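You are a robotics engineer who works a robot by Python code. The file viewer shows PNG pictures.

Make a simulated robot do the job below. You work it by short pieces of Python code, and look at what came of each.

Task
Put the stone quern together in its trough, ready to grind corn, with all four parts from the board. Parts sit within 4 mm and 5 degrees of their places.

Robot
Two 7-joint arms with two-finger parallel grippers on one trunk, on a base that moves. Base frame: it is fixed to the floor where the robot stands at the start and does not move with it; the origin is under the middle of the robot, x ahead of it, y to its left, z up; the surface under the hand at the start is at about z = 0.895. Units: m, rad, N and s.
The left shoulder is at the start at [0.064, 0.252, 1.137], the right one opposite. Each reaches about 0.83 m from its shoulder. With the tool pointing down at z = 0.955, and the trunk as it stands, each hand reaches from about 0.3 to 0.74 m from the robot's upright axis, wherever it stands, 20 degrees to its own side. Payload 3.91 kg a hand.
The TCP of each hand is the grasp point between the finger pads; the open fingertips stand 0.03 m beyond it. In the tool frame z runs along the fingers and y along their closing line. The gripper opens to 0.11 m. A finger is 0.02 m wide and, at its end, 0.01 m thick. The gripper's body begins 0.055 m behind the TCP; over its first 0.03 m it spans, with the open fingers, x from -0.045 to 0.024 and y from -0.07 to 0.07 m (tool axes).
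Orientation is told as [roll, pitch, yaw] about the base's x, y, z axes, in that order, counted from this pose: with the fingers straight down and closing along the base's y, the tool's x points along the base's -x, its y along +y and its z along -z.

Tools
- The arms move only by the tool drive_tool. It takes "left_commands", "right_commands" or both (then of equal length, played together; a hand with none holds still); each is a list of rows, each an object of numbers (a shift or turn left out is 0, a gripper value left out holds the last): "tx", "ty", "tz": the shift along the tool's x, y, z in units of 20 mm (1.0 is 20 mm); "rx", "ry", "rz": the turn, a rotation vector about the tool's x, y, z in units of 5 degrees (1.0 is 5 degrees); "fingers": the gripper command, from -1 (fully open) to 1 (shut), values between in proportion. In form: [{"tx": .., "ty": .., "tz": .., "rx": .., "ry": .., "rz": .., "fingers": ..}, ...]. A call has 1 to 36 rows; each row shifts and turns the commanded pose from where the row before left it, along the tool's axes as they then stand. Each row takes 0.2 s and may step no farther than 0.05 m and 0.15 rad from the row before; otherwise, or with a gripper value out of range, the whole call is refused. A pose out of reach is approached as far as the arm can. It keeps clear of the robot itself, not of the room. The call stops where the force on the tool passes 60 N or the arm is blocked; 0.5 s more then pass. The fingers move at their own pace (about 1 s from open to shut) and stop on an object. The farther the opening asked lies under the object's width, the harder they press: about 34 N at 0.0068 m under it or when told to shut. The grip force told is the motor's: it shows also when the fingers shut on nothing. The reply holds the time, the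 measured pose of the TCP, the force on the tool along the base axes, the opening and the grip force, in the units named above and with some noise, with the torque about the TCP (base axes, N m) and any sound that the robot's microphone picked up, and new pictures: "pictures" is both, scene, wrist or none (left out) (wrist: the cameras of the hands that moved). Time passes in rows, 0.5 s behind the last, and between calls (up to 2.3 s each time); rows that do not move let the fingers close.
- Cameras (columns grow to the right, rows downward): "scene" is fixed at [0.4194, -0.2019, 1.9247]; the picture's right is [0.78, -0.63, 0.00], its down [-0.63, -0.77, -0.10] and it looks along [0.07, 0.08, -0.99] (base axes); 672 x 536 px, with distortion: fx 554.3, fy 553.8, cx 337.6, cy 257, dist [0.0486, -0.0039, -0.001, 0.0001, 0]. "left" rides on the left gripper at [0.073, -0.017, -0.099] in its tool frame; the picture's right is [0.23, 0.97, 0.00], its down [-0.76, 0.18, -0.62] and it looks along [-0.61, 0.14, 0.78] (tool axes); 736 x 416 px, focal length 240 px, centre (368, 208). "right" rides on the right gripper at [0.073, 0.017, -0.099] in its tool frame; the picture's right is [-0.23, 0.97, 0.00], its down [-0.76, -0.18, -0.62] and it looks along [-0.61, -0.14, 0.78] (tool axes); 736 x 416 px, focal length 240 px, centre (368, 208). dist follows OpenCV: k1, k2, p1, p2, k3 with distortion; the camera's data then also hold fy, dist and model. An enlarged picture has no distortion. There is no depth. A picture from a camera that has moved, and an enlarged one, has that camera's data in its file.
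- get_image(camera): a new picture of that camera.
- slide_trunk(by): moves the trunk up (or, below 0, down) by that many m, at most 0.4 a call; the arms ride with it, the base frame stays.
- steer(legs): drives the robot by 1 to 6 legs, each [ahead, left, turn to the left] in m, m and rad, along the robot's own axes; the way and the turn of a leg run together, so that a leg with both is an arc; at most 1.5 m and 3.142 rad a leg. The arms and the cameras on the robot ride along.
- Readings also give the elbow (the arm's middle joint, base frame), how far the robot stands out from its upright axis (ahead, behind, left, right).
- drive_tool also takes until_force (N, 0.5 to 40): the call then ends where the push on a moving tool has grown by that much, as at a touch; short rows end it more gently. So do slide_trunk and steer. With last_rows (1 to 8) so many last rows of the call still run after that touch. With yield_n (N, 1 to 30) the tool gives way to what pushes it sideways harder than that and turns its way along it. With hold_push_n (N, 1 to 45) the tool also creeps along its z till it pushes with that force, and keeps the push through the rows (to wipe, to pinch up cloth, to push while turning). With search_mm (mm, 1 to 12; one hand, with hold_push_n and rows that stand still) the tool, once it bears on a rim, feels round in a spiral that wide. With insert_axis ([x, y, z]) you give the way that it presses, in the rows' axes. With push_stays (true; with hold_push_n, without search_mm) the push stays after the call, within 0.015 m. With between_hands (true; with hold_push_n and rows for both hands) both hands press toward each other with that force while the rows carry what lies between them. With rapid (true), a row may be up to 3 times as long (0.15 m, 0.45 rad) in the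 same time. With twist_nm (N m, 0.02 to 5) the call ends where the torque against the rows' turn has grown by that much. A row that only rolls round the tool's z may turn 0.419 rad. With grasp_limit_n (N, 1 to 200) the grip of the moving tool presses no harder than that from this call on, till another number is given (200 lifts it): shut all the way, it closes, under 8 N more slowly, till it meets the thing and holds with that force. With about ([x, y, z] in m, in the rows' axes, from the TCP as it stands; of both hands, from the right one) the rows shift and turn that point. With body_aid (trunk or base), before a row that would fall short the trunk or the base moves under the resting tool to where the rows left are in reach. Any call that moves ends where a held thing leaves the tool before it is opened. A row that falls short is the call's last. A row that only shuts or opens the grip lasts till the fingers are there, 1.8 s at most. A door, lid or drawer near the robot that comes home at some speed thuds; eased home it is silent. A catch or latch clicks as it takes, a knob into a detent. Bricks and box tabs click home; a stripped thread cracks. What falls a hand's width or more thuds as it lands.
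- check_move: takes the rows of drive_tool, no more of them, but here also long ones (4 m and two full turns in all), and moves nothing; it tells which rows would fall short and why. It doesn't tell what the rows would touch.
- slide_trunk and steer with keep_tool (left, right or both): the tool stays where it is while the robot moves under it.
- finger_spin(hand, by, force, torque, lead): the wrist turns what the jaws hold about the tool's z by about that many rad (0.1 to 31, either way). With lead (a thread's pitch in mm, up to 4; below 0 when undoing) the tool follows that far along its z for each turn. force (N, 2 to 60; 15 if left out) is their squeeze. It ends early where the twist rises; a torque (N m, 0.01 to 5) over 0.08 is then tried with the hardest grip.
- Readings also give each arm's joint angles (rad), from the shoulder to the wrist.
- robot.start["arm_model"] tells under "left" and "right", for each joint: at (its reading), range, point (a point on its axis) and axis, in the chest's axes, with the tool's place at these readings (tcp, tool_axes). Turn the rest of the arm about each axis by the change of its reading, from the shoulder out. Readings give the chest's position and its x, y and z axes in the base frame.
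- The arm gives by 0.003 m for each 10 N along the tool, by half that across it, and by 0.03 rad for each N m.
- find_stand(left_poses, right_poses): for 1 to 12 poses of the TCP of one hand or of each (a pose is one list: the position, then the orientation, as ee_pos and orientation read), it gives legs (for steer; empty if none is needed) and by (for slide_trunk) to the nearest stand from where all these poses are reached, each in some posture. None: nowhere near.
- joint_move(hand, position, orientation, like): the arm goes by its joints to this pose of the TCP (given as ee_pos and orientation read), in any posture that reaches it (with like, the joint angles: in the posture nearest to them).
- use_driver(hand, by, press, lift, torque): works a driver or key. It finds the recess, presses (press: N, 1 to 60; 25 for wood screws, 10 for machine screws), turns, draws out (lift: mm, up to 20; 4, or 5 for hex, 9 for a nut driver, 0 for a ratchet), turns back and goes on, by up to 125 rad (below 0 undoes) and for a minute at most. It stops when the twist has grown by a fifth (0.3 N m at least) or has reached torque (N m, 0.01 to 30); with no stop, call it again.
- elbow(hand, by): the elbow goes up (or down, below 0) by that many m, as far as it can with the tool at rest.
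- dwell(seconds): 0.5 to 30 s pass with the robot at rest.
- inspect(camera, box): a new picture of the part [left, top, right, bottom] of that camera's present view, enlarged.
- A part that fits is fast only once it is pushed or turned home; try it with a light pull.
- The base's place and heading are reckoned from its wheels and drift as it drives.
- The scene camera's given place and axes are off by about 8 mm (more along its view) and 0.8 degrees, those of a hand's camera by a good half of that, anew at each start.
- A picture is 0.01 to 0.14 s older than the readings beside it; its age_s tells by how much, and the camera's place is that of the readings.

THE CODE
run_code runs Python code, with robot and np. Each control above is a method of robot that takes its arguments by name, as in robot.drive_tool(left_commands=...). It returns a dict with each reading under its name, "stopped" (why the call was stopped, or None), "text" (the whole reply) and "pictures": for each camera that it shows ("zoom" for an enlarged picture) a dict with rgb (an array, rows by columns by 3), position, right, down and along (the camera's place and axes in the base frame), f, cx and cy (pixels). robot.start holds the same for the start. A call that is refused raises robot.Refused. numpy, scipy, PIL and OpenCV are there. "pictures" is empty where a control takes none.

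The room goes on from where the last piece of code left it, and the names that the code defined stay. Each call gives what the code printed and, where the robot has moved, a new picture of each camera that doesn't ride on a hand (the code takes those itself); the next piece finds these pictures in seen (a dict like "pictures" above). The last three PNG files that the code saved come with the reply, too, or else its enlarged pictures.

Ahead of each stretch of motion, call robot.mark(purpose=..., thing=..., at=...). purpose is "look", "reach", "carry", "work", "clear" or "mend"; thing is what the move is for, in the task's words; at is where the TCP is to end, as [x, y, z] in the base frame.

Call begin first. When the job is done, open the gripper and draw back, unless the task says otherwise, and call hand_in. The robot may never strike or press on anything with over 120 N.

Request:
begin()

```text
The code runs in /workdir/runs/start0.
t: 0.0
left_ee_pos: [0.4713, 0.0795, 1.1499]
left_orientation: [0.0, -0.001, -0.001]
left_wrist_force: [0.6, -0.4, 0.2]
left_moment: [0.01, 0.0, -0.02]
left_opening: 0.1098
left_grasp_force: 0.1
left_joint angles: [2.522, 0.403, -1.6, 1.609, -1.119, 1.712, -1.911]
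left_elbow: [0.3457, 0.3544, 1.282]
right_ee_pos: [0.3534, -0.2484, 1.2525]
right_orientation: [0.001, 0.001, 0.001]
right_wrist_force: [-0.2, -0.4, 0.9]
right_moment: [0.0, -0.01, -0.02]
right_opening: 0.1101
right_grasp_force: 0.1
right_joint angles: [0.325, 2.445, 0.744, 1.901, -0.6, 1.634, -2.367]
right_elbow: [0.126, -0.4504, 1.3955]
trunk travel left (down, up): [-0.4, 0.114]
robot x, y, heading: [-0.0, -0.0032, -0.001]
stands out: [0.519, 0.291, 0.418, 0.53]
chest position: [0.0455, -0.0007, 1.1458]
chest axes: [[0.8926, 0.0, -0.4508], [0.0, 1.0, 0.0], [0.4508, 0.0, 0.8926]]
at 0 s; pictures: scene
```

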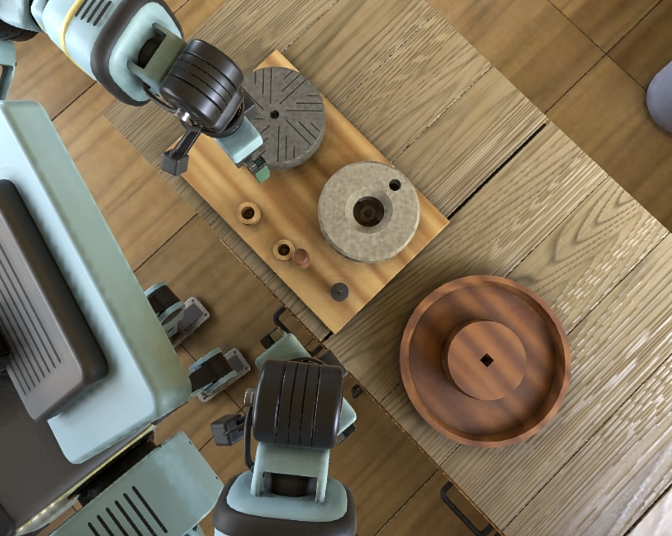

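```python
from PIL import Image
import json
print({k:(v if k not in('pictures','arm_model','text') else '...') for k,v in robot.start.items()})
print(json.dumps(robot.start['arm_model'],default=str))
def save(p,name):
    Image.fromarray(np.asarray(p['rgb']).astype('uint8')).save(name)
def meta(p): return {k:v for k,v in p.items() if k!='rgb'}
S0=robot.start['pictures']['scene']; print(meta(S0))
r=robot.inspect(camera='scene',box=[170,30,460,340]); z=r['pictures']['zoom']; save(z,'a.png'); print(meta(z), z['rgb'].shape)
r=robot.get_image(camera='left'); L0=r['pictures']['left']; save(L0,'b.png'); print(meta(L0))
r=robot.get_image(camera='right'); R0=r['pictures']['right']; save(R0,'c.png'); print(meta(R0))
```

```text
{'stopped': None, 'text': '...', 't': 0.0, 'left_ee_pos': [0.4713, 0.0795, 1.1499], 'left_orientation': [0.0, -0.001, -0.001], 'left_wrist_force': [0.6, -0.4, 0.2], 'left_moment': [0.01, 0.0, -0.02], 'left_opening': 0.1098, 'left_grasp_force': 0.1, 'left_joint angles': [2.522, 0.403, -1.6, 1.609, -1.119, 1.712, -1.911], 'left_elbow': [0.3457, 0.3544, 1.282], 'right_ee_pos': [0.3534, -0.2484, 1.2525], 'right_orientation': [0.001, 0.001, 0.001], 'right_wrist_force': [-0.2, -0.4, 0.9], 'right_moment': [0.0, -0.01, -0.02], 'right_opening': 0.1101, 'right_grasp_force': 0.1, 'right_joint angles': [0.325, 2.445, 0.744, 1.901, -0.6, 1.634, -2.367], 'right_elbow': [0.126, -0.4504, 1.3955], 'trunk travel left (down, up)': [-0.4, 0.114], 'robot x, y, heading': [-0.0, -0.0032, -0.001], 'stands out': [0.519, 0.291, 0.418, 0.53], 'chest position': [0.0455, -0.0007, 1.1458], 'chest axes': [[0.8926, 0.0, -0.4508], [0.0, 1.0, 0.0], [0.4508, 0.0, 0.8926]], 'pictures': '...', 'arm_model': '...'}
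{"left": {"at": [2.52148, 0.40387, -1.59977, 1.6085, -1.11841, 1.71182, -1.91079], "range": [[-1.15192, 2.96706], [-0.40143, 2.56563], [-2.56563, 2.56563], [0.03491, 2.51327], [-2.86234, 2.86234], [-2.00713, 2.00713], [-3.00197, 3.00197]], "point": [[0.02, 0.182, 0.0], [0.02, 0.252, 0.0], [0.0734, 0.2912, 0.0747], [0.2054, 0.3552, 0.2581], [0.2445, 0.2742, 0.3079], [0.2928, 0.0792, 0.3652], [0.3176, 0.0792, 0.3161]], "axis": [[0.0, -1.0, 0.0], [-0.8138, 0.0, 0.5811], [-0.5344, -0.393, -0.7483], [0.8069, 0.0266, -0.5901], [-0.2315, 0.9333, -0.2745], [0.8415, 0.3337, 0.4249], [-0.4508, 0.0, 0.8926]], "slides": [false, false, false, false, false, false, false], "tcp": [0.3785, 0.0792, 0.1956], "tool_axes": [[-0.8926, -0.0002, -0.4508], [-0.0002, 1.0, -0.0001], [0.4508, 0.0, -0.8926]]}, "right": {"at": [0.32515, 2.44468, 0.74351, 1.90119, -0.60092, 1.63293, -2.36579], "range": [[-1.15192, 2.96706], [-0.40143, 2.56563], [-2.56563, 2.56563], [0.03491, 2.51327], [-2.86234, 2.86234], [-2.00713, 2.00713], [-3.00197, 3.00197]], "point": [[0.02, -0.182, 0.0], [0.02, -0.252, 0.0], [-0.0045, -0.3161, 0.0726], [-0.0448, -0.45, 0.2612], [0.0135, -0.3945, 0.3251], [0.1405, -0.2484, 0.4037], [0.1653, -0.2484, 0.3546]], "axis": [[0.0, -1.0, 0.0], [-0.9476, 0.0, -0.3194], [-0.245, -0.6418, 0.7267], [-0.7923, 0.5645, 0.2315], [0.608, 0.6992, 0.3762], [-0.625, 0.7137, -0.3163], [0.4509, -0.0007, -0.8926]], "slides": [false, false, false, false, false, false, false], "tcp": [0.2262, -0.2485, 0.2341], "tool_axes": [[-0.8926, -0.0003, -0.4509], [0.0, 1.0, -0.0008], [0.4509, -0.0007, -0.8926]]}}
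{'position': array([ 0.4194, -0.2019,  1.9247]), 'right': array([ 0.7767, -0.6299,  0.    ]), 'down': array([-0.6265, -0.7725, -0.1033]), 'along': array([ 0.0651,  0.0803, -0.9946]), 'f': 554.3, 'cx': 337.6, 'cy': 257.0, 'fy': 553.8, 'dist': array([ 0.0486, -0.0039, -0.001 ,  0.0001,  0.    ]), 'model': 'radial', 'age_s': 0.121}
{'position': array([ 0.4194, -0.2019,  1.9247]), 'right': array([ 0.7767, -0.6299,  0.    ]), 'down': array([-0.6265, -0.7725, -0.1033]), 'along': array([ 0.0651,  0.0803, -0.9946]), 'f': 967.0, 'cx': 374.9, 'cy': 392.6, 'age_s': 0.121} (538, 672, 3)
{'position': array([0.3998, 0.0613, 1.2489]), 'right': array([-2.270e-01,  9.739e-01,  8.000e-04]), 'down': array([0.7613, 0.177 , 0.6238]), 'along': array([ 0.6074,  0.1422, -0.7816]), 'f': 240.1, 'cx': 368.0, 'cy': 208.0, 'age_s': 0.119}
{'position': array([ 0.2804, -0.2316,  1.3517]), 'right': array([2.256e-01, 9.742e-01, 8.000e-04]), 'down': array([ 0.7615, -0.1768,  0.6236]), 'along': array([ 0.6076, -0.1401, -0.7818]), 'f': 240.1, 'cx': 368.0, 'cy': 208.0, 'age_s': 0.115}
at 0 s; pictures: a.png, b.png, c.png
```

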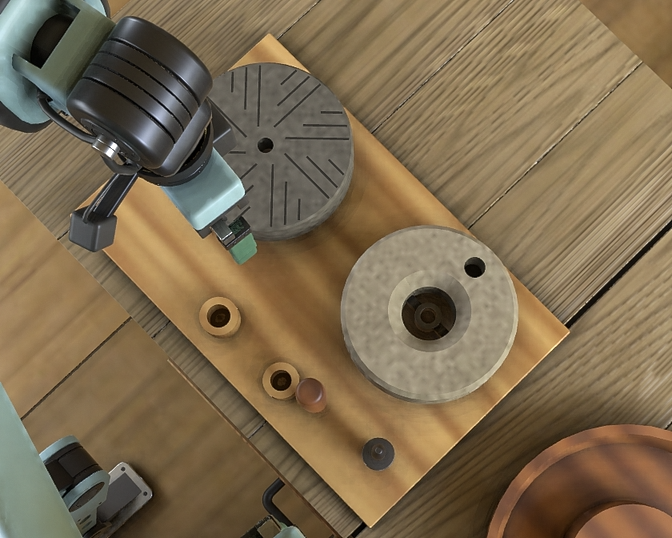

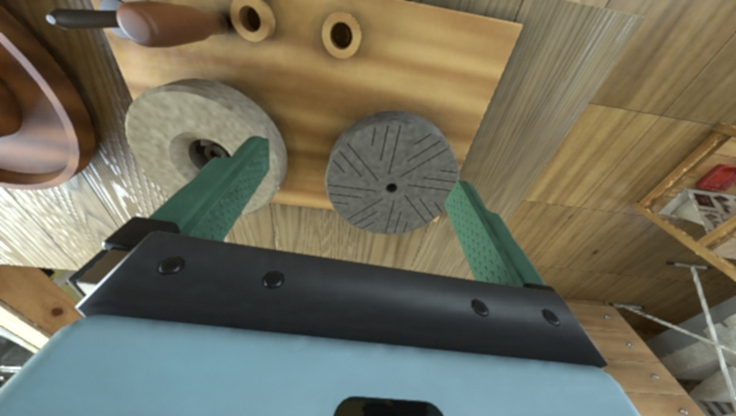

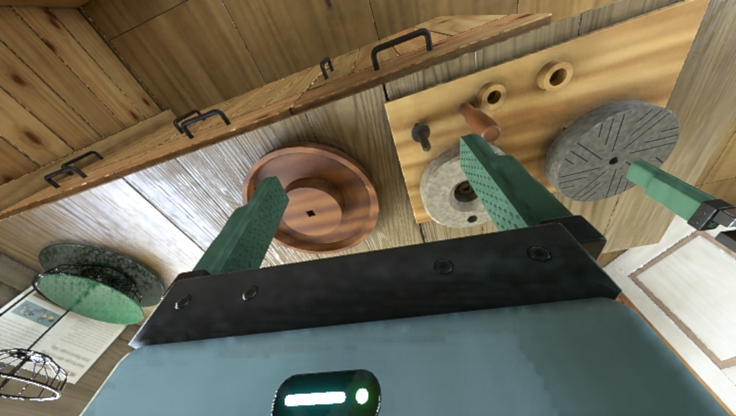

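```python
r=robot.inspect(camera='scene',box=[225,190,365,310]); z1=r['pictures']['zoom']; save(z1,'a.png'); print(meta(z1))
r=robot.inspect(camera='left',box=[30,0,390,130]); z2=r['pictures']['zoom']; save(z2,'b.png'); print(meta(z2))
r=robot.inspect(camera='right',box=[390,50,600,190]); z3=r['pictures']['zoom']; save(z3,'c.png'); print(meta(z3))
```

```text
{'position': array([ 0.4194, -0.2019,  1.9247]), 'right': array([ 0.7767, -0.6299,  0.    ]), 'down': array([-0.6265, -0.7725, -0.1033]), 'along': array([ 0.0651,  0.0803, -0.9946]), 'f': 2484.5, 'cx': 526.3, 'cy': 300.0, 'age_s': 0.121}
{'position': array([0.3998, 0.0613, 1.2489]), 'right': array([-2.270e-01,  9.739e-01,  8.000e-04]), 'down': array([0.7613, 0.177 , 0.6238]), 'along': array([ 0.6074,  0.1422, -0.7816]), 'f': 490.9, 'cx': 691.0, 'cy': 425.2, 'age_s': 0.119}
{'position': array([ 0.2804, -0.2316,  1.3517]), 'right': array([2.256e-01, 9.742e-01, 8.000e-04]), 'down': array([ 0.7615, -0.1768,  0.6236]), 'along': array([ 0.6076, -0.1401, -0.7818]), 'f': 713.5, 'cx': -9.4, 'cy': 469.5, 'age_s': 0.115}
at 0 s; pictures: a.png, b.png, c.png
```

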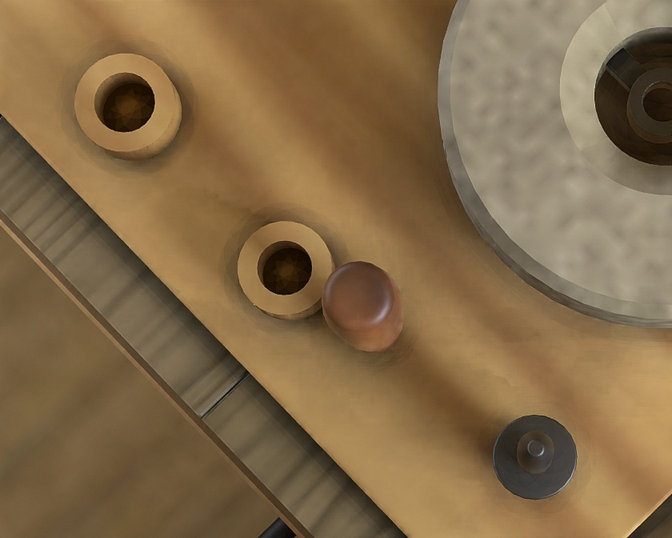

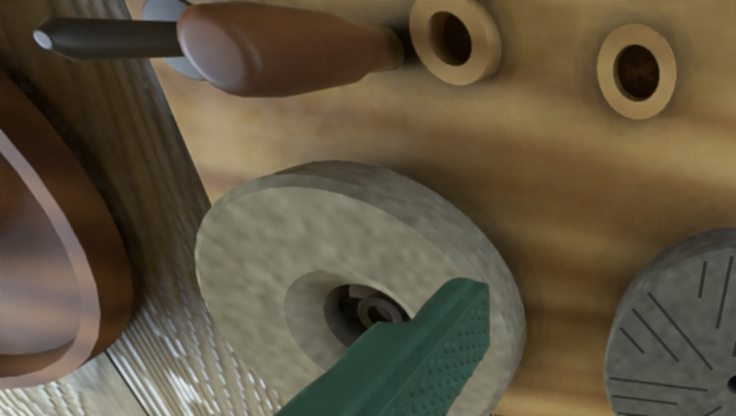

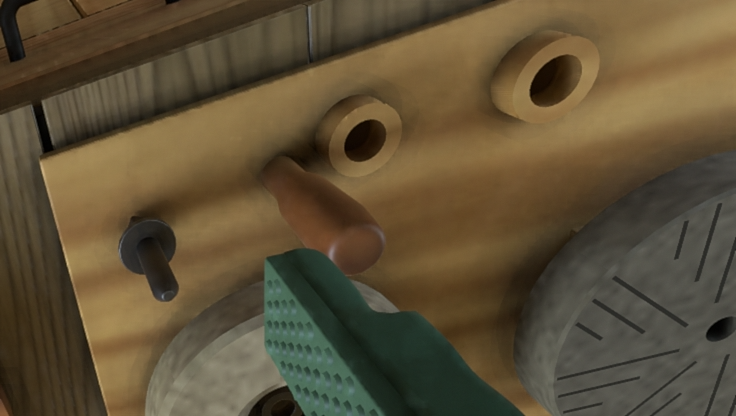

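```python
r=robot.inspect(camera='right',box=[400,85,520,160]); z4=r['pictures']['zoom']; save(z4,'a.png'); print(meta(z4))
r=robot.inspect(camera='scene',box=[310,155,430,270]); z5=r['pictures']['zoom']; save(z5,'b.png'); print(meta(z5))
r=robot.inspect(camera='scene',box=[390,265,580,455]); z6=r['pictures']['zoom']; save(z6,'c.png'); print(meta(z6))
```

```text
{'position': array([ 0.2804, -0.2316,  1.3517]), 'right': array([2.256e-01, 9.742e-01, 8.000e-04]), 'down': array([ 0.7615, -0.1768,  0.6236]), 'along': array([ 0.6076, -0.1401, -0.7818]), 'f': 1331.9, 'cx': -142.3, 'cy': 682.2, 'age_s': 0.115}
{'position': array([ 0.4194, -0.2019,  1.9247]), 'right': array([ 0.7767, -0.6299,  0.    ]), 'down': array([-0.6265, -0.7725, -0.1033]), 'along': array([ 0.0651,  0.0803, -0.9946]), 'f': 2593.4, 'cx': 184.5, 'cy': 476.5, 'age_s': 0.121}
{'position': array([ 0.4194, -0.2019,  1.9247]), 'right': array([ 0.7767, -0.6299,  0.    ]), 'down': array([-0.6265, -0.7725, -0.1033]), 'along': array([ 0.0651,  0.0803, -0.9946]), 'f': 1575.8, 'cx': -79.5, 'cy': -22.9, 'age_s': 0.121}
at 0 s; pictures: a.png, b.png, c.png
```

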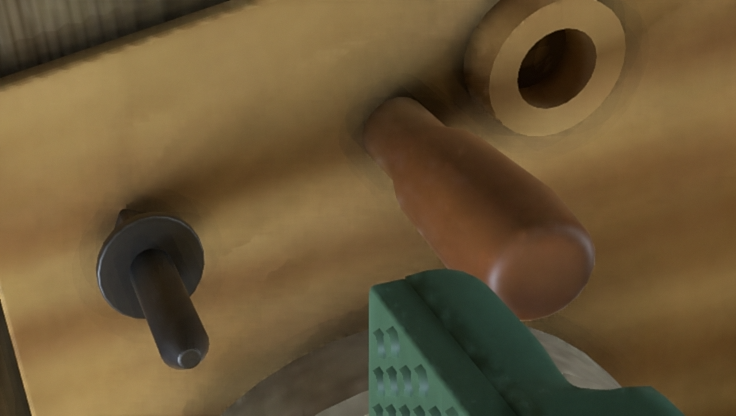

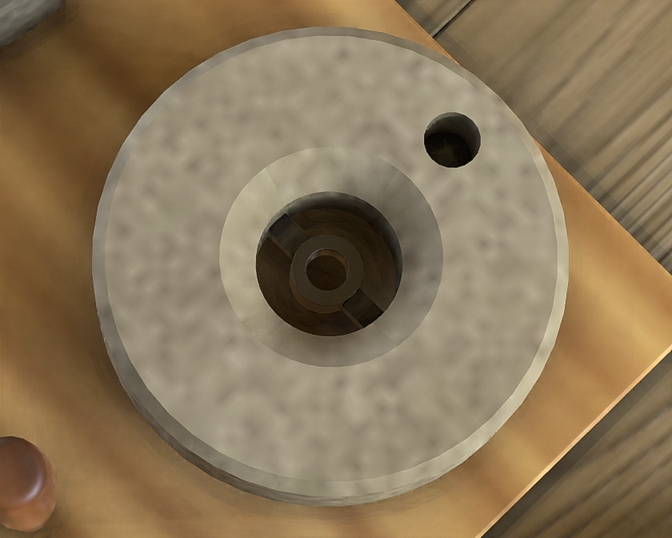

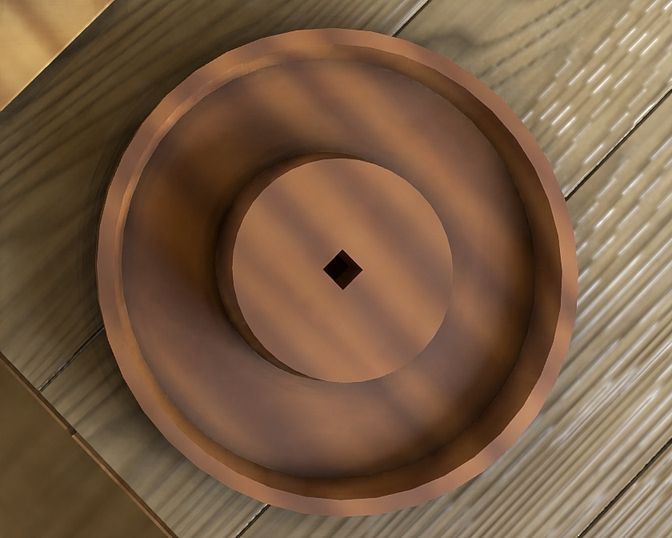

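```python
r=robot.inspect(camera='left',box=[300,95,480,245]); z7=r['pictures']['zoom']; save(z7,'a.png'); print(meta(z7))
r=robot.inspect(camera='right',box=[535,85,695,215]); z8=r['pictures']['zoom']; save(z8,'b.png'); print(meta(z8))
r=robot.inspect(camera='right',box=[235,135,395,260]); z9=r['pictures']['zoom']; save(z9,'c.png'); print(meta(z9))
```

```text
{'position': array([0.3998, 0.0613, 1.2489]), 'right': array([-2.270e-01,  9.739e-01,  8.000e-04]), 'down': array([0.7613, 0.177 , 0.6238]), 'along': array([ 0.6074,  0.1422, -0.7816]), 'f': 666.0, 'cx': 307.0, 'cy': 313.4, 'age_s': 0.119}
{'position': array([ 0.2804, -0.2316,  1.3517]), 'right': array([2.256e-01, 9.742e-01, 8.000e-04]), 'down': array([ 0.7615, -0.1768,  0.6236]), 'along': array([ 0.6076, -0.1401, -0.7818]), 'f': 768.4, 'cx': -422.4, 'cy': 393.6, 'age_s': 0.115}
{'position': array([ 0.2804, -0.2316,  1.3517]), 'right': array([2.256e-01, 9.742e-01, 8.000e-04]), 'down': array([ 0.7615, -0.1768,  0.6236]), 'along': array([ 0.6076, -0.1401, -0.7818]), 'f': 799.2, 'cx': 544.4, 'cy': 242.9, 'age_s': 0.115}
at 0 s; pictures: a.png, b.png, c.png
```

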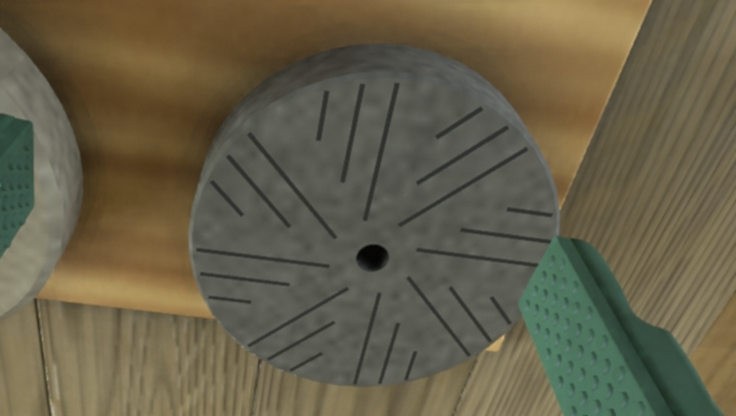

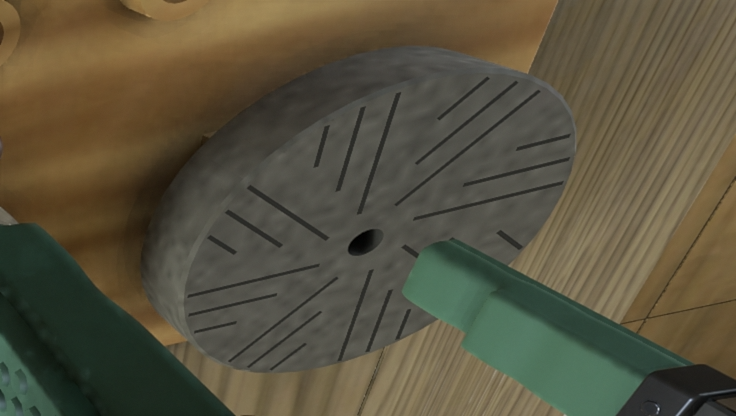

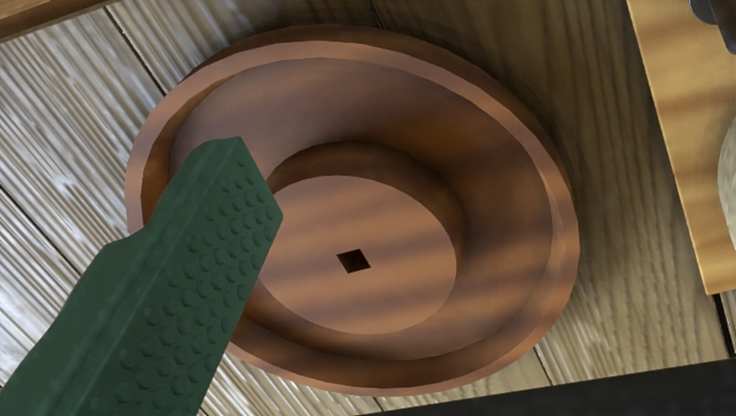

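```python
import cv2
from scipy.spatial.transform import Rotation as Rot
np.set_printoptions(precision=4,suppress=True,linewidth=150)
def ray(p,u,v):
    if 'dist' in p and p.get('dist') is not None:
        K=np.array([[p['f'],0,p['cx']],[0,p.get('fy',p['f']),p['cy']],[0,0,1]])
        x,y=cv2.undistortPoints(np.array([[[u,v]]],float),K,np.array(p['dist'],float))[0,0]
    else:
        x=(u-p['cx'])/p['f']; y=(v-p['cy'])/p['f']
    d=x*np.array(p['right'])+y*np.array(p['down'])+np.array(p['along'])
    return np.array(p['position'],float),d/np.linalg.norm(d)
def onz(p,u,v,z):
    o,d=ray(p,u,v); return o+d*(z-o[2])/d[2]
def tri(*obs):
    A=np.zeros((3,3));b=np.zeros(3);rs=[]
    for p,u,v in obs:
        o,d=ray(p,u,v);M=np.eye(3)-np.outer(d,d);A+=M;b+=M@o;rs.append((o,M))
    X=np.linalg.solve(A,b)
    return X,[round(float(np.linalg.norm(M@(X-o))),4) for o,M in rs]
def proj(p,X):
    X=np.atleast_2d(X)-np.array(p['position'])
    x=X@np.array(p['right']);y=X@np.array(p['down']);w=X@np.array(p['along'])
    x=x/w;y=y/w
    if 'dist' in p and p.get('dist') is not None:
        k1,k2,p1,p2,k3=p['dist'];r2=x*x+y*y;s=1+k1*r2+k2*r2*r2+k3*r2**3
        x,y=x*s+2*p1*x*y+p2*(r2+2*x*x),y*s+p1*(r2+2*y*y)+2*p2*x*y
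    return np.stack([p['f']*x+p['cx'],p.get('fy',p['f'])*y+p['cy']],-1)
print('bed hole',tri((z,265.5,145),(z7,372.5,257.5),(z8,365.5,242)))
print('spindle tip',tri((z1,535.5,448),(z2,42,39),(z4,189,358)))
print('flange',tri((z1,535,456),(z4,151,266)))
print('handle top',tri((z1,358,294),(z2,210,45),(z4,543,270)))
print('ring1',tri((z1,285,269),(z2,451,38),(z4,557,68)))
print('ring2',tri((z1,125.5,102),(z2,637,72),(z3,555,80)))
print('socket',tri((z6,342.5,269.5),(z9,353.5,260.5)))
print('rynd',tri((z5,326.5,269),(z2,381,311)))
print('board corner near right',tri((z,371,528),(z3,41,156)))
print('board corner far right',tri((z,570,335),(z9,706,293)))
print('board corner far left',tri((z,270,34),(z7,499,351)))
print('board corner near left',onz(L0,522,24,0.895),onz(L0,522,24,0.91))
```

```text
bed hole (array([0.556 , 0.1303, 0.9918]), [0.0058, 0.0039, 0.0044])
spindle tip (array([ 0.4523, -0.1756,  1.0147]), [0.0057, 0.0043, 0.0037])
flange (array([ 0.4476, -0.1765,  0.9605]), [0.0032, 0.0032])
handle top (array([ 0.436 , -0.0946,  1.0402]), [0.0056, 0.0033, 0.0039])
ring1 (array([ 0.4235, -0.0541,  0.9397]), [0.0069, 0.005, 0.0032])
ring2 (array([0.4157, 0.0385, 0.9397]), [0.007, 0.0054, 0.0028])
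socket (array([ 0.568 , -0.4214,  0.9645]), [0.0, 0.0])
rynd (array([ 0.574 , -0.0965,  0.9654]), [0.0013, 0.0013])
board corner near right (array([ 0.3943, -0.2279,  0.9352]), [0.0012, 0.0012])
board corner far right (array([ 0.6811, -0.204 ,  0.9271]), [0.0014, 0.0014])
board corner far left (array([0.6381, 0.2407, 0.9453]), [0.0028, 0.0028])
board corner near left [0.3656 0.2387 0.895 ] [0.3671 0.2312 0.91  ]
at 0 s; pictures: none, as the robot has not moved
```

```python
def zoom(cam,box,name=None):
    r=robot.inspect(camera=cam,box=[int(b) for b in box]); p=r['pictures']['zoom']
    if name: save(p,name)
    return p
def show(p,name,pts=None,scale=1,gamma=1.0,crop=None,grid=False):
    im=np.asarray(p['rgb']).astype(np.float32)/255
    im=(im**gamma*255).astype('uint8')
    x0=y0=0
    if crop: x0,y0,x1,y1=crop; im=im[y0:y1,x0:x1]
    im=cv2.resize(im,None,fx=scale,fy=scale,interpolation=cv2.INTER_CUBIC).copy()
    if pts is not None:
        for q in np.atleast_2d(pts):
            c=(int(round(((q[0]-x0)+0.5)*scale-0.5)),int(round(((q[1]-y0)+0.5)*scale-0.5)))
            cv2.circle(im,c,1,(255,0,0),-1)
    Image.fromarray(im).save(name)
fL1=zoom('left',[200,115,322,184],'a.png')
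fL2=zoom('left',[420,165,542,234],'b.png')
fS=zoom('scene',[205,95,317,185],'c.png')
print(meta(fL1),meta(fL2),meta(fS))
```

```text
{'position': array([0.3998, 0.0613, 1.2489]), 'right': array([-0.227 ,  0.9739,  0.0008]), 'down': array([0.7613, 0.177 , 0.6238]), 'along': array([ 0.6074,  0.1422, -0.7816]), 'f': 1447.7, 'cx': 1013.1, 'cy': 560.7, 'age_s': 0.119} {'position': array([0.3998, 0.0613, 1.2489]), 'right': array([-0.227 ,  0.9739,  0.0008]), 'down': array([0.7613, 0.177 , 0.6238]), 'along': array([ 0.6074,  0.1422, -0.7816]), 'f': 1447.7, 'cx': -313.3, 'cy': 259.2, 'age_s': 0.119} {'position': array([ 0.4194, -0.2019,  1.9247]), 'right': array([ 0.7767, -0.6299,  0.    ]), 'down': array([-0.6265, -0.7725, -0.1033]), 'along': array([ 0.0651,  0.0803, -0.9946]), 'f': 3327.2, 'cx': 793.7, 'cy': 968.1, 'age_s': 0.121}
at 0 s; pictures: a.png, b.png, c.png
```

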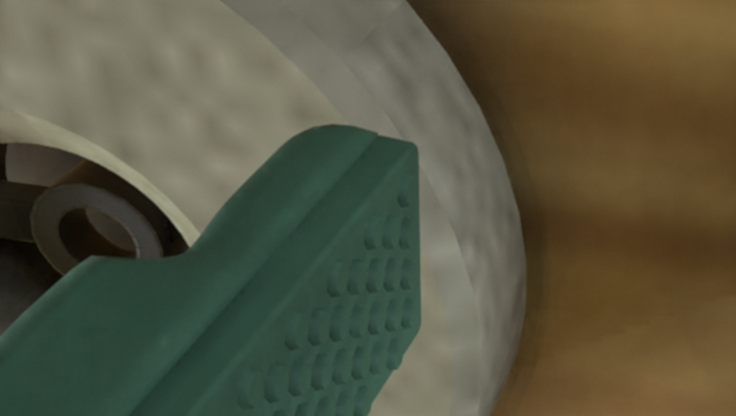

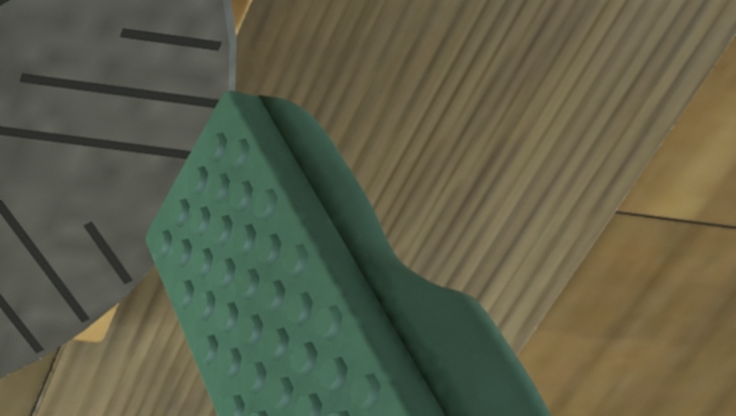

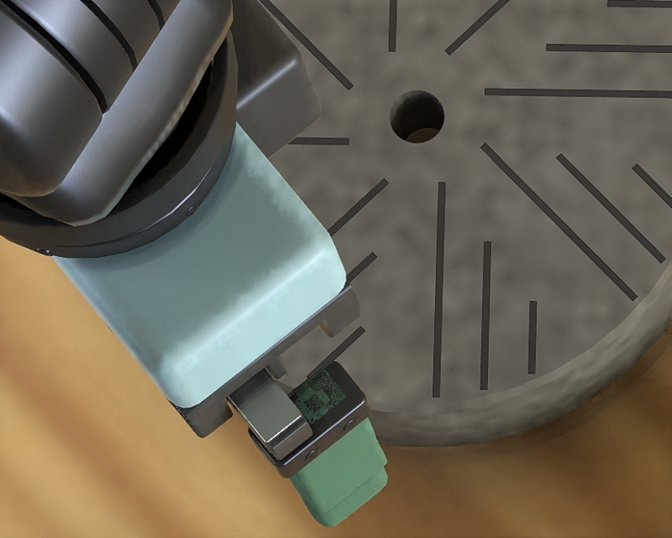

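```python
fR1=zoom('right',[220,160,342,229],'a.png')
fR2=zoom('right',[430,120,552,189],'b.png')
fR3=zoom('right',[600,145,722,214],'c.png')
print(meta(fR1),meta(fR2),meta(fR3))
```

```text
{'position': array([ 0.2804, -0.2316,  1.3517]), 'right': array([0.2256, 0.9742, 0.0008]), 'down': array([ 0.7615, -0.1768,  0.6236]), 'along': array([ 0.6076, -0.1401, -0.7818]), 'f': 1447.7, 'cx': 892.5, 'cy': 289.4, 'age_s': 0.115} {'position': array([ 0.2804, -0.2316,  1.3517]), 'right': array([0.2256, 0.9742, 0.0008]), 'down': array([ 0.7615, -0.1768,  0.6236]), 'along': array([ 0.6076, -0.1401, -0.7818]), 'f': 1447.7, 'cx': -373.6, 'cy': 530.6, 'age_s': 0.115} {'position': array([ 0.2804, -0.2316,  1.3517]), 'right': array([0.2256, 0.9742, 0.0008]), 'down': array([ 0.7615, -0.1768,  0.6236]), 'along': array([ 0.6076, -0.1401, -0.7818]), 'f': 1447.7, 'cx': -1398.5, 'cy': 379.8, 'age_s': 0.115}
at 0 s; pictures: a.png, b.png, c.png
```

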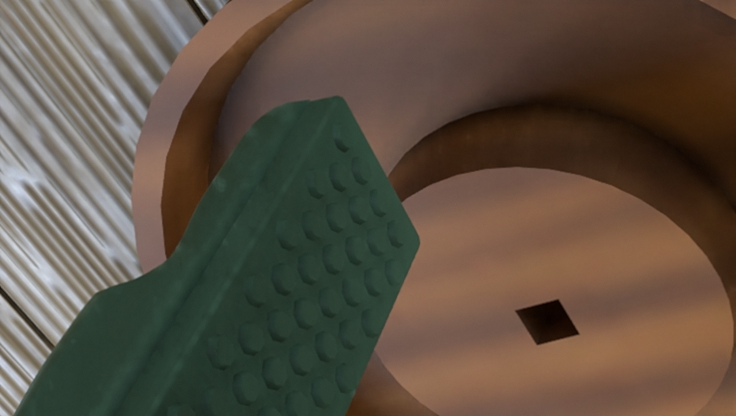

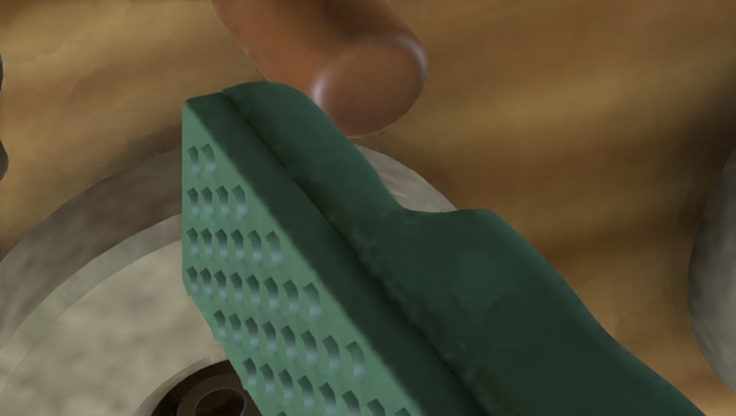

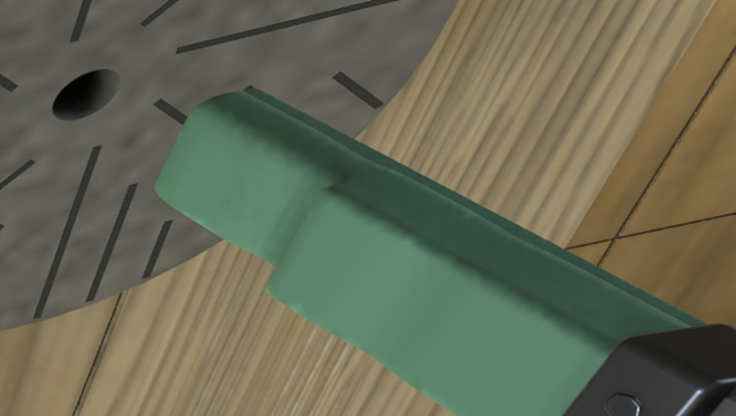

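```python
from scipy.optimize import least_squares
R0tool=np.diag([-1.,1,-1])
def toolR(o): return Rot.from_euler('xyz',o).as_matrix()@R0tool
st=robot.start
TL=(np.array(st['left_ee_pos']),toolR(st['left_orientation'])); TR=(np.array(st['right_ee_pos']),toolR(st['right_orientation']))
def tw(T,p): return T[0]+T[1]@np.array(p)
fing=[('L',fL1,(416,145),tw(TL,(.01,-.055,.03))),('L',fL1,(420,325),tw(TL,(-.01,-.055,.03))),('L',fL2,(230,91),tw(TL,(.01,.055,.03))),('L',fL2,(146,238),tw(TL,(-.01,.055,.03))),
('R',fR1,(341,96),tw(TR,(.01,-.055,.03))),('R',fR1,(420,241),tw(TR,(-.01,-.055,.03))),('R',fR2,(184,100),tw(TR,(.01,.055,.03))),('R',fR2,(183,281),tw(TR,(-.01,.055,.03)))]
for c,p,uv,X in fing: print(c,uv,proj(p,X))
b1=zoom('scene',[305,290,365,340],'a.png')
b2=zoom('right',[370,75,450,160],'b.png')
b3=zoom('scene',[240,35,352,125],'c.png')
```

```text
L (416, 145) [[469.8385 123.0735]]
L (420, 325) [[469.7611 311.6955]]
L (230, 91) [[243.922   58.2516]]
L (146, 238) [[160.8303 210.5893]]
R (341, 96) [[351.645   96.4336]]
R (420, 241) [[432.9751 247.293 ]]
R (184, 100) [[181.5957 104.6523]]
R (183, 281) [[180.2692 291.0068]]
at 0 s; pictures: a.png, b.png, c.png
```

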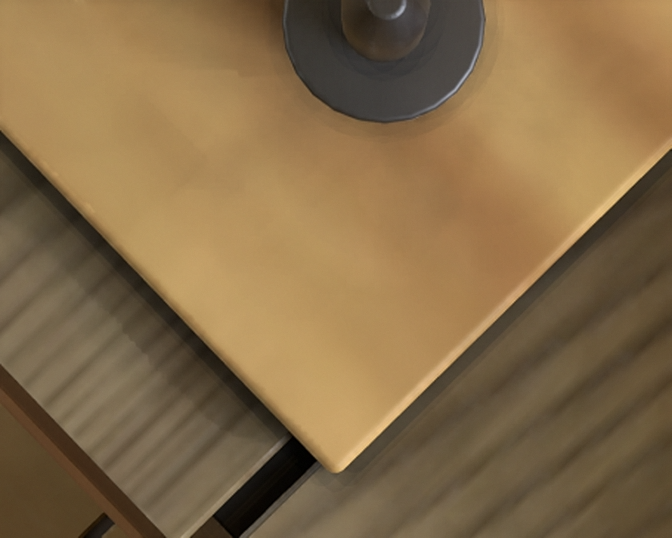

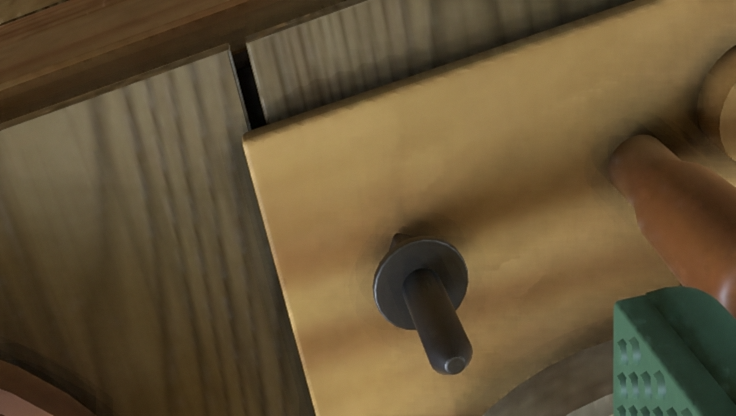

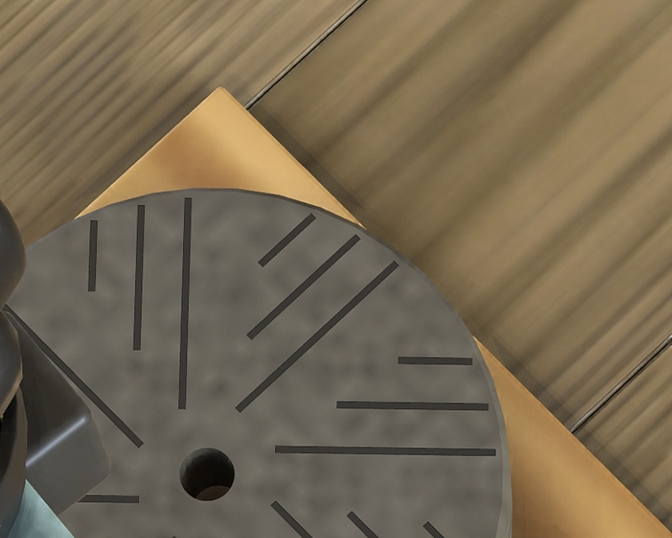

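```python
# tracks: name -> list of (cam, pic, u, v)
tr={}
def add(n,*o): tr.setdefault(n,[]).extend(o)
G=[ # (z7, z8, scene pic, scene uv)
((397,83),(399,93),None,None),((366,219),(360,213),fS,(386,181)),((362,84),(362,107),None,None),((344,182),(339,190),fS,(375,255)),((326,91),(327,126),None,None),((319,140),(317,166),fS,(363,328)),
((249,133),(249,187),fS,(436,397)),((335,237),(327,239),fS,(442,182)),((228,156),(227,211),fS,(484,390)),((289,227),(281,246),fS,(487,241)),((211,181),(209,237),fS,(532,374)),((242,215),(235,253),fS,(533,301)),
((197,250),(188,297),fS,(635,298)),((329,266),(318,266),fS,(483,145)),((201,273),(188,314),fS,(663,261)),((289,284),(276,295),fS,(559,155)),((251,302),(236,323),fS,(635,166)),
((249,346),(230,362),b3,(495,452)),((347,289),(336,278),b3,(275,449)),((268,361),(248,367),b3,(488,407)),((334,323),(321,312),b3,(337,404)),((292,371),(272,369),b3,(472,362)),((322,354),(305,344),b3,(398,360)),
((357,382),(340,360),b3,(397,264)),((379,293),(371,270),b3,(238,409)),((381,382),(370,350),b3,(358,238)),((398,323),(390,290),b3,(249,336)),((415,351),(408,310),b3,(260,264)),
((409,278),(403,246),b3,(182,409)),((469,356),None,b3,(188,198)),((451,287),None,b3,(137,350)),((417,250),(415,218),b3,(141,445)),((400,225),(396,204),b3,(139,499)),((526,150),(539,91),None,None),((507,128),(517,82),None,None),((482,108),(488,77),None,None),((372.5,257.5),(365.5,242),b3,(207,474.5))]
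for i,(a,b,p,c) in enumerate(G):
    add('g%d'%i,('L',z7,*a))
    if b: add('g%d'%i,('R',z8,*b))
    if p is not None: add('g%d'%i,('S',p,*c))
add('tip',('S',z1,535.5,448),('L',z2,42,39),('R',z4,189,358))
add('flange',('S',z1,535,456),('R',z4,151,266))
add('ring1',('S',z1,285,269),('L',z2,451,38),('R',z4,557,68))
add('ring2',('S',z1,125.5,102),('L',z2,637,72),('R',z3,555,80))
add('socket',('S',z6,342.5,269.5),('R',fR1,547.5,322))
add('rynd',('S',z5,326.5,269),('L',fL1,97,233))
add('bNR',('S',b1,336,475),('R',b2,243,137))
add('bFR',('S',z,570,335),('R',z9,706,293))
add('bFL',('S',b3,221,87),('L',fL2,102,341))
cams={'S':S0,'L':L0,'R':R0}
def corr(p,d):
    q=dict(p); Rm=Rot.from_rotvec(d[3:6]).as_matrix()
    q['position']=np.array(p['position'])+d[:3]
    for k in('right','down','along'): q[k]=Rm@np.array(p[k])
    return q
names=list(tr)
X0=np.array([tri(*[(p,u,v) for c,p,u,v in tr[n]])[0] for n in names])
sig={'S':np.r_[.005,.005,.01,[.009]*3],'L':np.r_[[.003]*3,[.005]*3],'R':np.r_[[.003]*3,[.005]*3]}
def res(x):
    D=dict(zip('SLR',x[:18].reshape(3,6))); zg,zb,fw,fz,fy=x[18:23]; X=x[23:].reshape(-1,3); r=[]
    for c in 'SLR': r+=list(D[c]/sig[c])
    for n,P in zip(names,X):
        for c,p,u,v in tr[n]: r+=list((proj(corr(p,D[c]),P)[0]-(u,v))/(1.0 if c!='S' else 1.5))
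        if n[0]=='g': r.append((P[2]-zg)/0.0005)
        if n[0]=='b': r.append((P[2]-zb)/0.001)
    for i,(c,p,uv,_) in enumerate(fing):
        T=TL if c=='L' else TR
        P=tw(T,((1 if i%2==0 else -1)*fw,(-1 if i%4<2 else 1)*fy,fz))
        r+=list((proj(corr(p,D[c]),P)[0]-uv)/3)
    r+=[(fw-.01)/.0005,(fz-.03)/.001,(fy-.055)/.0005]
    return np.array(r)
s=least_squares(res,np.r_[np.zeros(18),.98,.92,.01,.03,.055,X0.ravel()],loss='soft_l1',x_scale=0.001)
D=dict(zip('SLR',s.x[:18].reshape(3,6))); print(D,s.x[18:23],s.cost,len(s.fun))
XX=dict(zip(names,s.x[23:].reshape(-1,3)))
for n in names[-10:]: print(n,XX[n],[ (proj(corr(p,D[c]),XX[n])[0]-(u,v)).round(1) for c,p,u,v in tr[n]])
C=np.linalg.inv(s.jac.T@s.jac); print(np.sqrt(np.diag(C))[:23]); print(np.sqrt(np.diag(C))[23:].reshape(-1,3)[-10:])
```

```text
{'S': array([ 0.0029, -0.0129,  0.0038,  0.0071, -0.0081, -0.0063]), 'L': array([-0.0005,  0.0031, -0.0043, -0.004 ,  0.0014,  0.0058]), 'R': array([ 0.0015,  0.0017, -0.0004, -0.0076,  0.0025, -0.0039])} [0.9727 0.9046 0.0095 0.0297 0.0554] 34.64171703046604 325
g36 [0.5682 0.137  0.9727] [array([0.1, 0.2]), array([-0.1,  0.1]), array([-0.1,  0.2])]
tip [ 0.4586 -0.1793  1.0045] [array([1.2, 0. ]), array([ 0.1, -0.5]), array([0.2, 0.1])]
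flange [ 0.4588 -0.1787  0.9368] [array([0.1, 0.1]), array([ 0., -0.])]
ring1 [ 0.4293 -0.055   0.9279] [array([ 0.2, -1.4]), array([-0.8,  0.6]), array([-0.1, -0.7])]
ring2 [0.4211 0.0395 0.9276] [array([-0.6,  1.2]), array([0. , 0.6]), array([0., 0.])]
socket [ 0.5808 -0.4323  0.9477] [array([-0.2, -1.2]), array([-0.3, -0. ])]
rynd [ 0.5875 -0.1023  0.9458] [array([-0.4,  3.2]), array([0.1, 0.3])]
bNR [ 0.4041 -0.2321  0.904 ] [array([-0.9,  0.2]), array([-0.2,  0.9])]
bFR [ 0.7011 -0.2077  0.9048] [array([-0.3, -2.6]), array([-0.4, -0.2])]
bFL [0.6631 0.2603 0.905 ] [array([ 0.1, -0.6]), array([-0.1, -0.3])]
[0.0045 0.004  0.002  0.0042 0.0048 0.0021 0.0009 0.0007 0.0016 0.0035 0.0035 0.0023 0.0008 0.0004 0.0015 0.0016 0.0023 0.0016 0.002  0.0027 0.0002
 0.001  0.0006]
[[0.0013 0.0009 0.0021]
 [0.0011 0.0005 0.002 ]
 [0.0013 0.0006 0.0028]
 [0.0011 0.0006 0.0021]
 [0.0011 0.0007 0.0022]
 [0.002  0.0012 0.0028]
 [0.0014 0.0008 0.0024]
 [0.0012 0.0006 0.0028]
 [0.0025 0.0011 0.0028]
 [0.0018 0.0018 0.0026]]
at 0 s; pictures: none, as the robot has not moved
```

```python
def cS(p): return corr(p,D['S'])
def cL(p): return corr(p,D['L'])
def cR(p): return corr(p,D['R'])
def fitc(obs,init,fix=None):
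    # obs: list of (pic,[(u,v)..]); horizontal circle x,y,z,r
    fix=fix or {}
    def f(x):
        x=x.copy()
        for k,v in fix.items(): x[k]=v
        return np.array([np.linalg.norm(onz(p,u,v,x[2])[:2]-x[:2])-x[3] for p,l in obs for u,v in l])
    s=least_squares(f,np.array(init,float)); x=s.x
    for k,v in fix.items(): x[k]=v
    return x,np.abs(s.fun).max().round(4)
def circ(x,y,z,r,n=90):
    t=np.linspace(0,2*np.pi,n,endpoint=False); return np.c_[x+r*np.cos(t),y+r*np.sin(t),np.full(n,z)]
# runner
print('runner top',fitc([(cS(z5),[(105,258),(330,36),(556,258),(330,482),(170,100),(489,417)]),(cL(z2),[(196,258),(300,187),(400,219),(460,270),(240,197)])],[.58,-.1,.98,.085]))
print('runner funnel',fitc([(cS(z5),[(219,257),(331,146),(443,257),(331,367)]),(cL(z2),[(284,305),(325,269),(380,285),(310,355)])],[.58,-.1,.98,.04]))
print('runner eye',fitc([(cS(z5),[(256,263),(329,191),(402,263),(329,336)]),(cL(z2),[(323,308),(350,284),(385,293),(343,346)])],[.58,-.1,.98,.03]))
print('pedestal',fitc([(cS(z6),[(232,270),(343,158),(453,270),(343,382)]),(cR(z9),[(335,175),(457,265),(375,334),(420,203)])],[.58,-.43,.95,.07]))
print('trough rim outer',fitc([(cS(z6),[(99,272),(338,28),(579,272),(338,517)]),(cR(z9),[(125,200),(330,40),(579,245),(400,397)])],[.58,-.43,.95,.15]))
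print('bed top',fitc([(cS(b3),[(210,190),(505,460),(400,258)]),(cS(fS),[(400,412),(560,385),(660,283)]),(cL(z7),[(378,70),(194,240),(370,385),(553,225)])],[.57,.137,.973,.085],{2:.9727}))
for uv in [(342.5,249),(363,269.5),(343,290.5),(322.5,270)]: print('sock',onz(cS(z6),*uv,.9477))
for uv in [(515,310),(559,299),(580,335),(537,345)]: print('sockR',onz(cR(fR1),*uv,.9477))
print('flange',fitc([(cS(z1),[(493,456),(535,415),(577,456),(535,498)])],[.458,-.179,.9368,.017],{2:.9368}))
print('handle top',tri((cS(z1),358,294),(cL(z2),210,45),(cR(fR2),371,85)))
```

```text
runner top (array([ 0.5879, -0.1017,  0.9736,  0.0847]), np.float64(0.0006))
runner funnel (array([ 0.5886, -0.1017,  0.9723,  0.0417]), np.float64(0.001))
runner eye (array([ 0.5884, -0.1018,  0.96  ,  0.0279]), np.float64(0.0004))
pedestal (array([ 0.5807, -0.4326,  0.9478,  0.0678]), np.float64(0.0003))
trough rim outer (array([ 0.5817, -0.4334,  0.9345,  0.1496]), np.float64(0.001))
bed top (array([0.5673, 0.1358, 0.9727, 0.0885]), np.float64(0.0027))
sock [ 0.5887 -0.4236  0.9477]
sock [ 0.5903 -0.4409  0.9477]
sock [ 0.5724 -0.4427  0.9477]
sock [ 0.5709 -0.4253  0.9477]
sockR [ 0.5729 -0.4416  0.9477]
sockR [ 0.5716 -0.4242  0.9477]
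sockR [ 0.5893 -0.4229  0.9477]
sockR [ 0.5903 -0.4401  0.9477]
flange (array([ 0.4587, -0.1787,  0.9368,  0.0166]), np.float64(0.0001))
handle top (array([ 0.4418, -0.0965,  1.0312]), [0.0013, 0.0013, 0.0004])
at 0 s; pictures: none, as the robot has not moved
```

```python
q1=zoom('right',[535,85,665,215]); 
q2=zoom('left',[110,65,300,225]); q3=zoom('right',[535,100,610,175])
show(q1,'a.png',scale=1.5,gamma=0.7,pts=np.vstack([proj(cR(q1),circ(.568,.137,zz,.0875)) for zz in (.9727,.9277)]))
show(q2,'b.png',scale=1.5,gamma=0.7,pts=np.vstack([proj(cL(q2),circ(.588,-.1017,zz,rr)) for zz,rr in ((.9736,.0847),(.9277,.089))]))
show(q3,'c.png',scale=1.5,gamma=0.6)
```

```text
at 0 s; pictures: a.png, b.png, c.png
```

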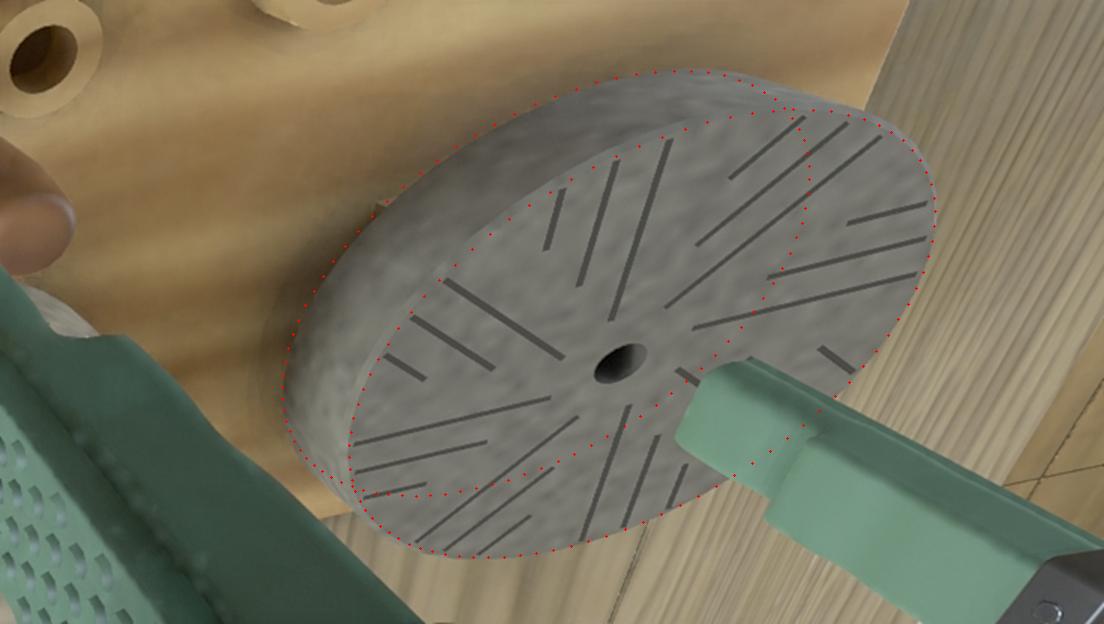

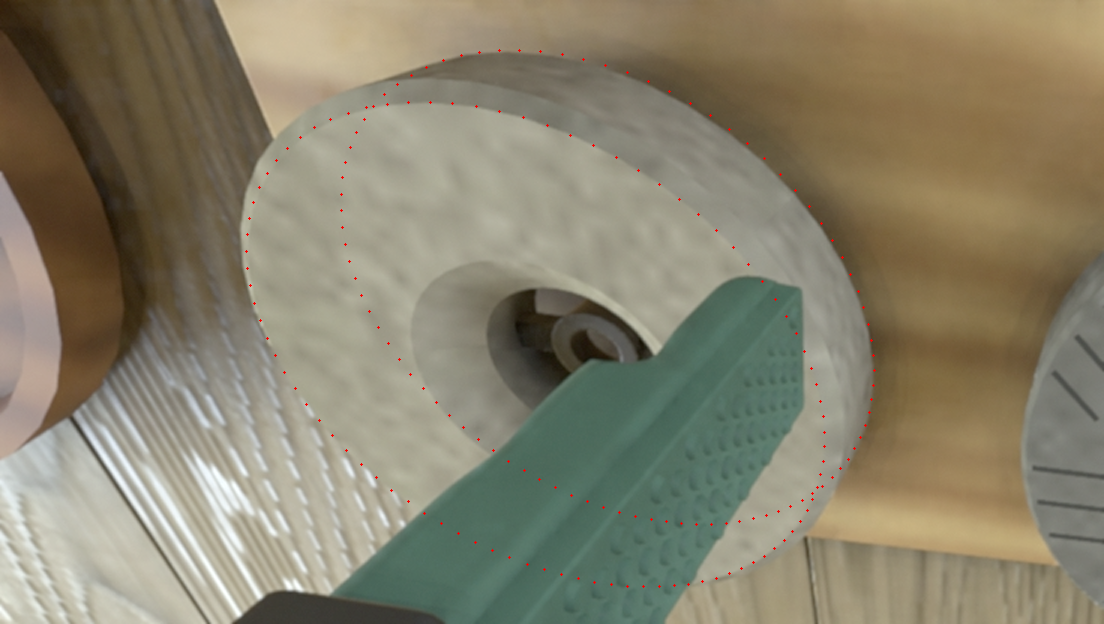

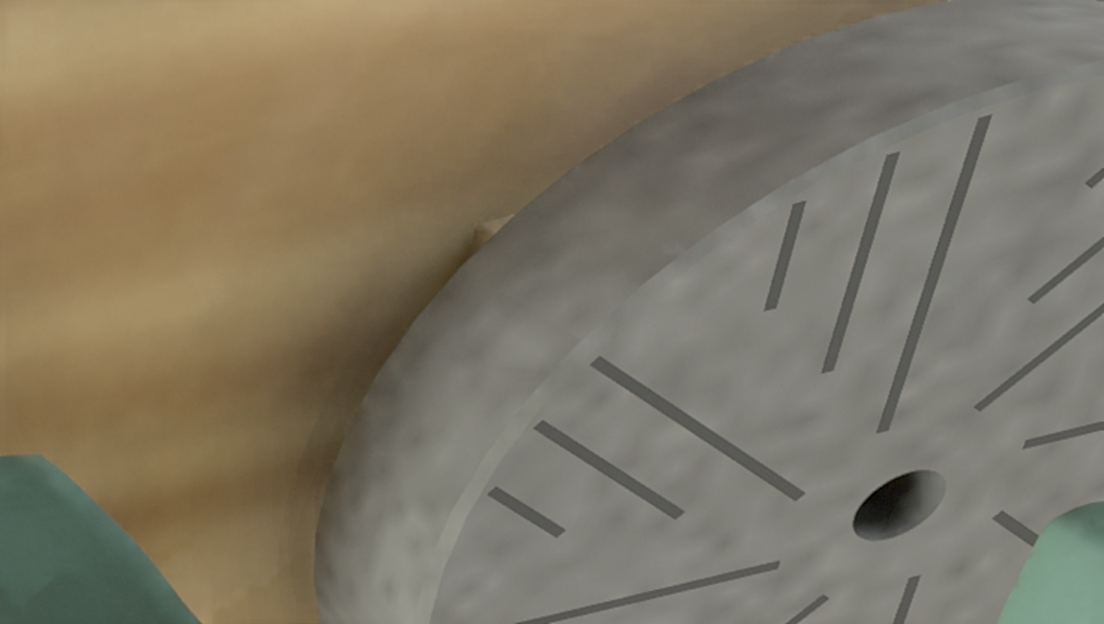

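```python
def ori(Rm): return Rot.from_matrix(Rm@R0tool.T).as_euler('xyz')
def Rz(a): return Rot.from_euler('z',a).as_matrix()
RS=0.089
def pair(c,zc,th,yaw=0,gap=0.0):
    # c: stone centre xy; zc: contact height; returns left,right TCP poses
    s,co=np.sin(th),np.cos(th); out=[]
    d=np.sqrt(RS**2-0.055**2)+0.01*co+0.03*s+gap
    for sg in (1,-1):
        zt=np.array([0,-sg*s,-co]); xt=np.array([0,sg*co,-s]); Rm=Rz(yaw)@np.c_[xt,np.cross(zt,xt),zt]
        p=np.r_[c[0],c[1],zc+0.03*co-0.01*s]+Rz(yaw)@np.array([0,sg*d,0])
        out.append((p,Rm))
    return out
def pl(T): return [float(v) for v in np.r_[T[0],ori(T[1])]]
BED=np.array([0.568,0.137]); RUN=np.array([0.588,-0.1017]); SOC=np.array([0.5807,-0.4326])
for th in (10,20,30):
  for yw in (0,15,30):
    t=np.radians(th); y=np.radians(yw)
    P=[pair(BED,.95,t,y),pair(BED,1.06,t,y),pair(SOC,1.06,t,-y),pair(SOC,.966,t,-y),pair(RUN,.95,t,0)]
    r=robot.find_stand(left_poses=[pl(p[0]) for p in P],right_poses=[pl(p[1]) for p in P])
    print(th,yw,r['text'])
```

```text
10 0 legs: None
by: None
10 15 legs: None
by: None
10 30 legs: None
by: None
20 0 legs: None
by: None
20 15 legs: None
by: None
20 30 legs: None
by: None
30 0 legs: None
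by: None
30 15 legs: None
by: None
30 30 legs: None
by: None
at 0 s; pictures: scene
```

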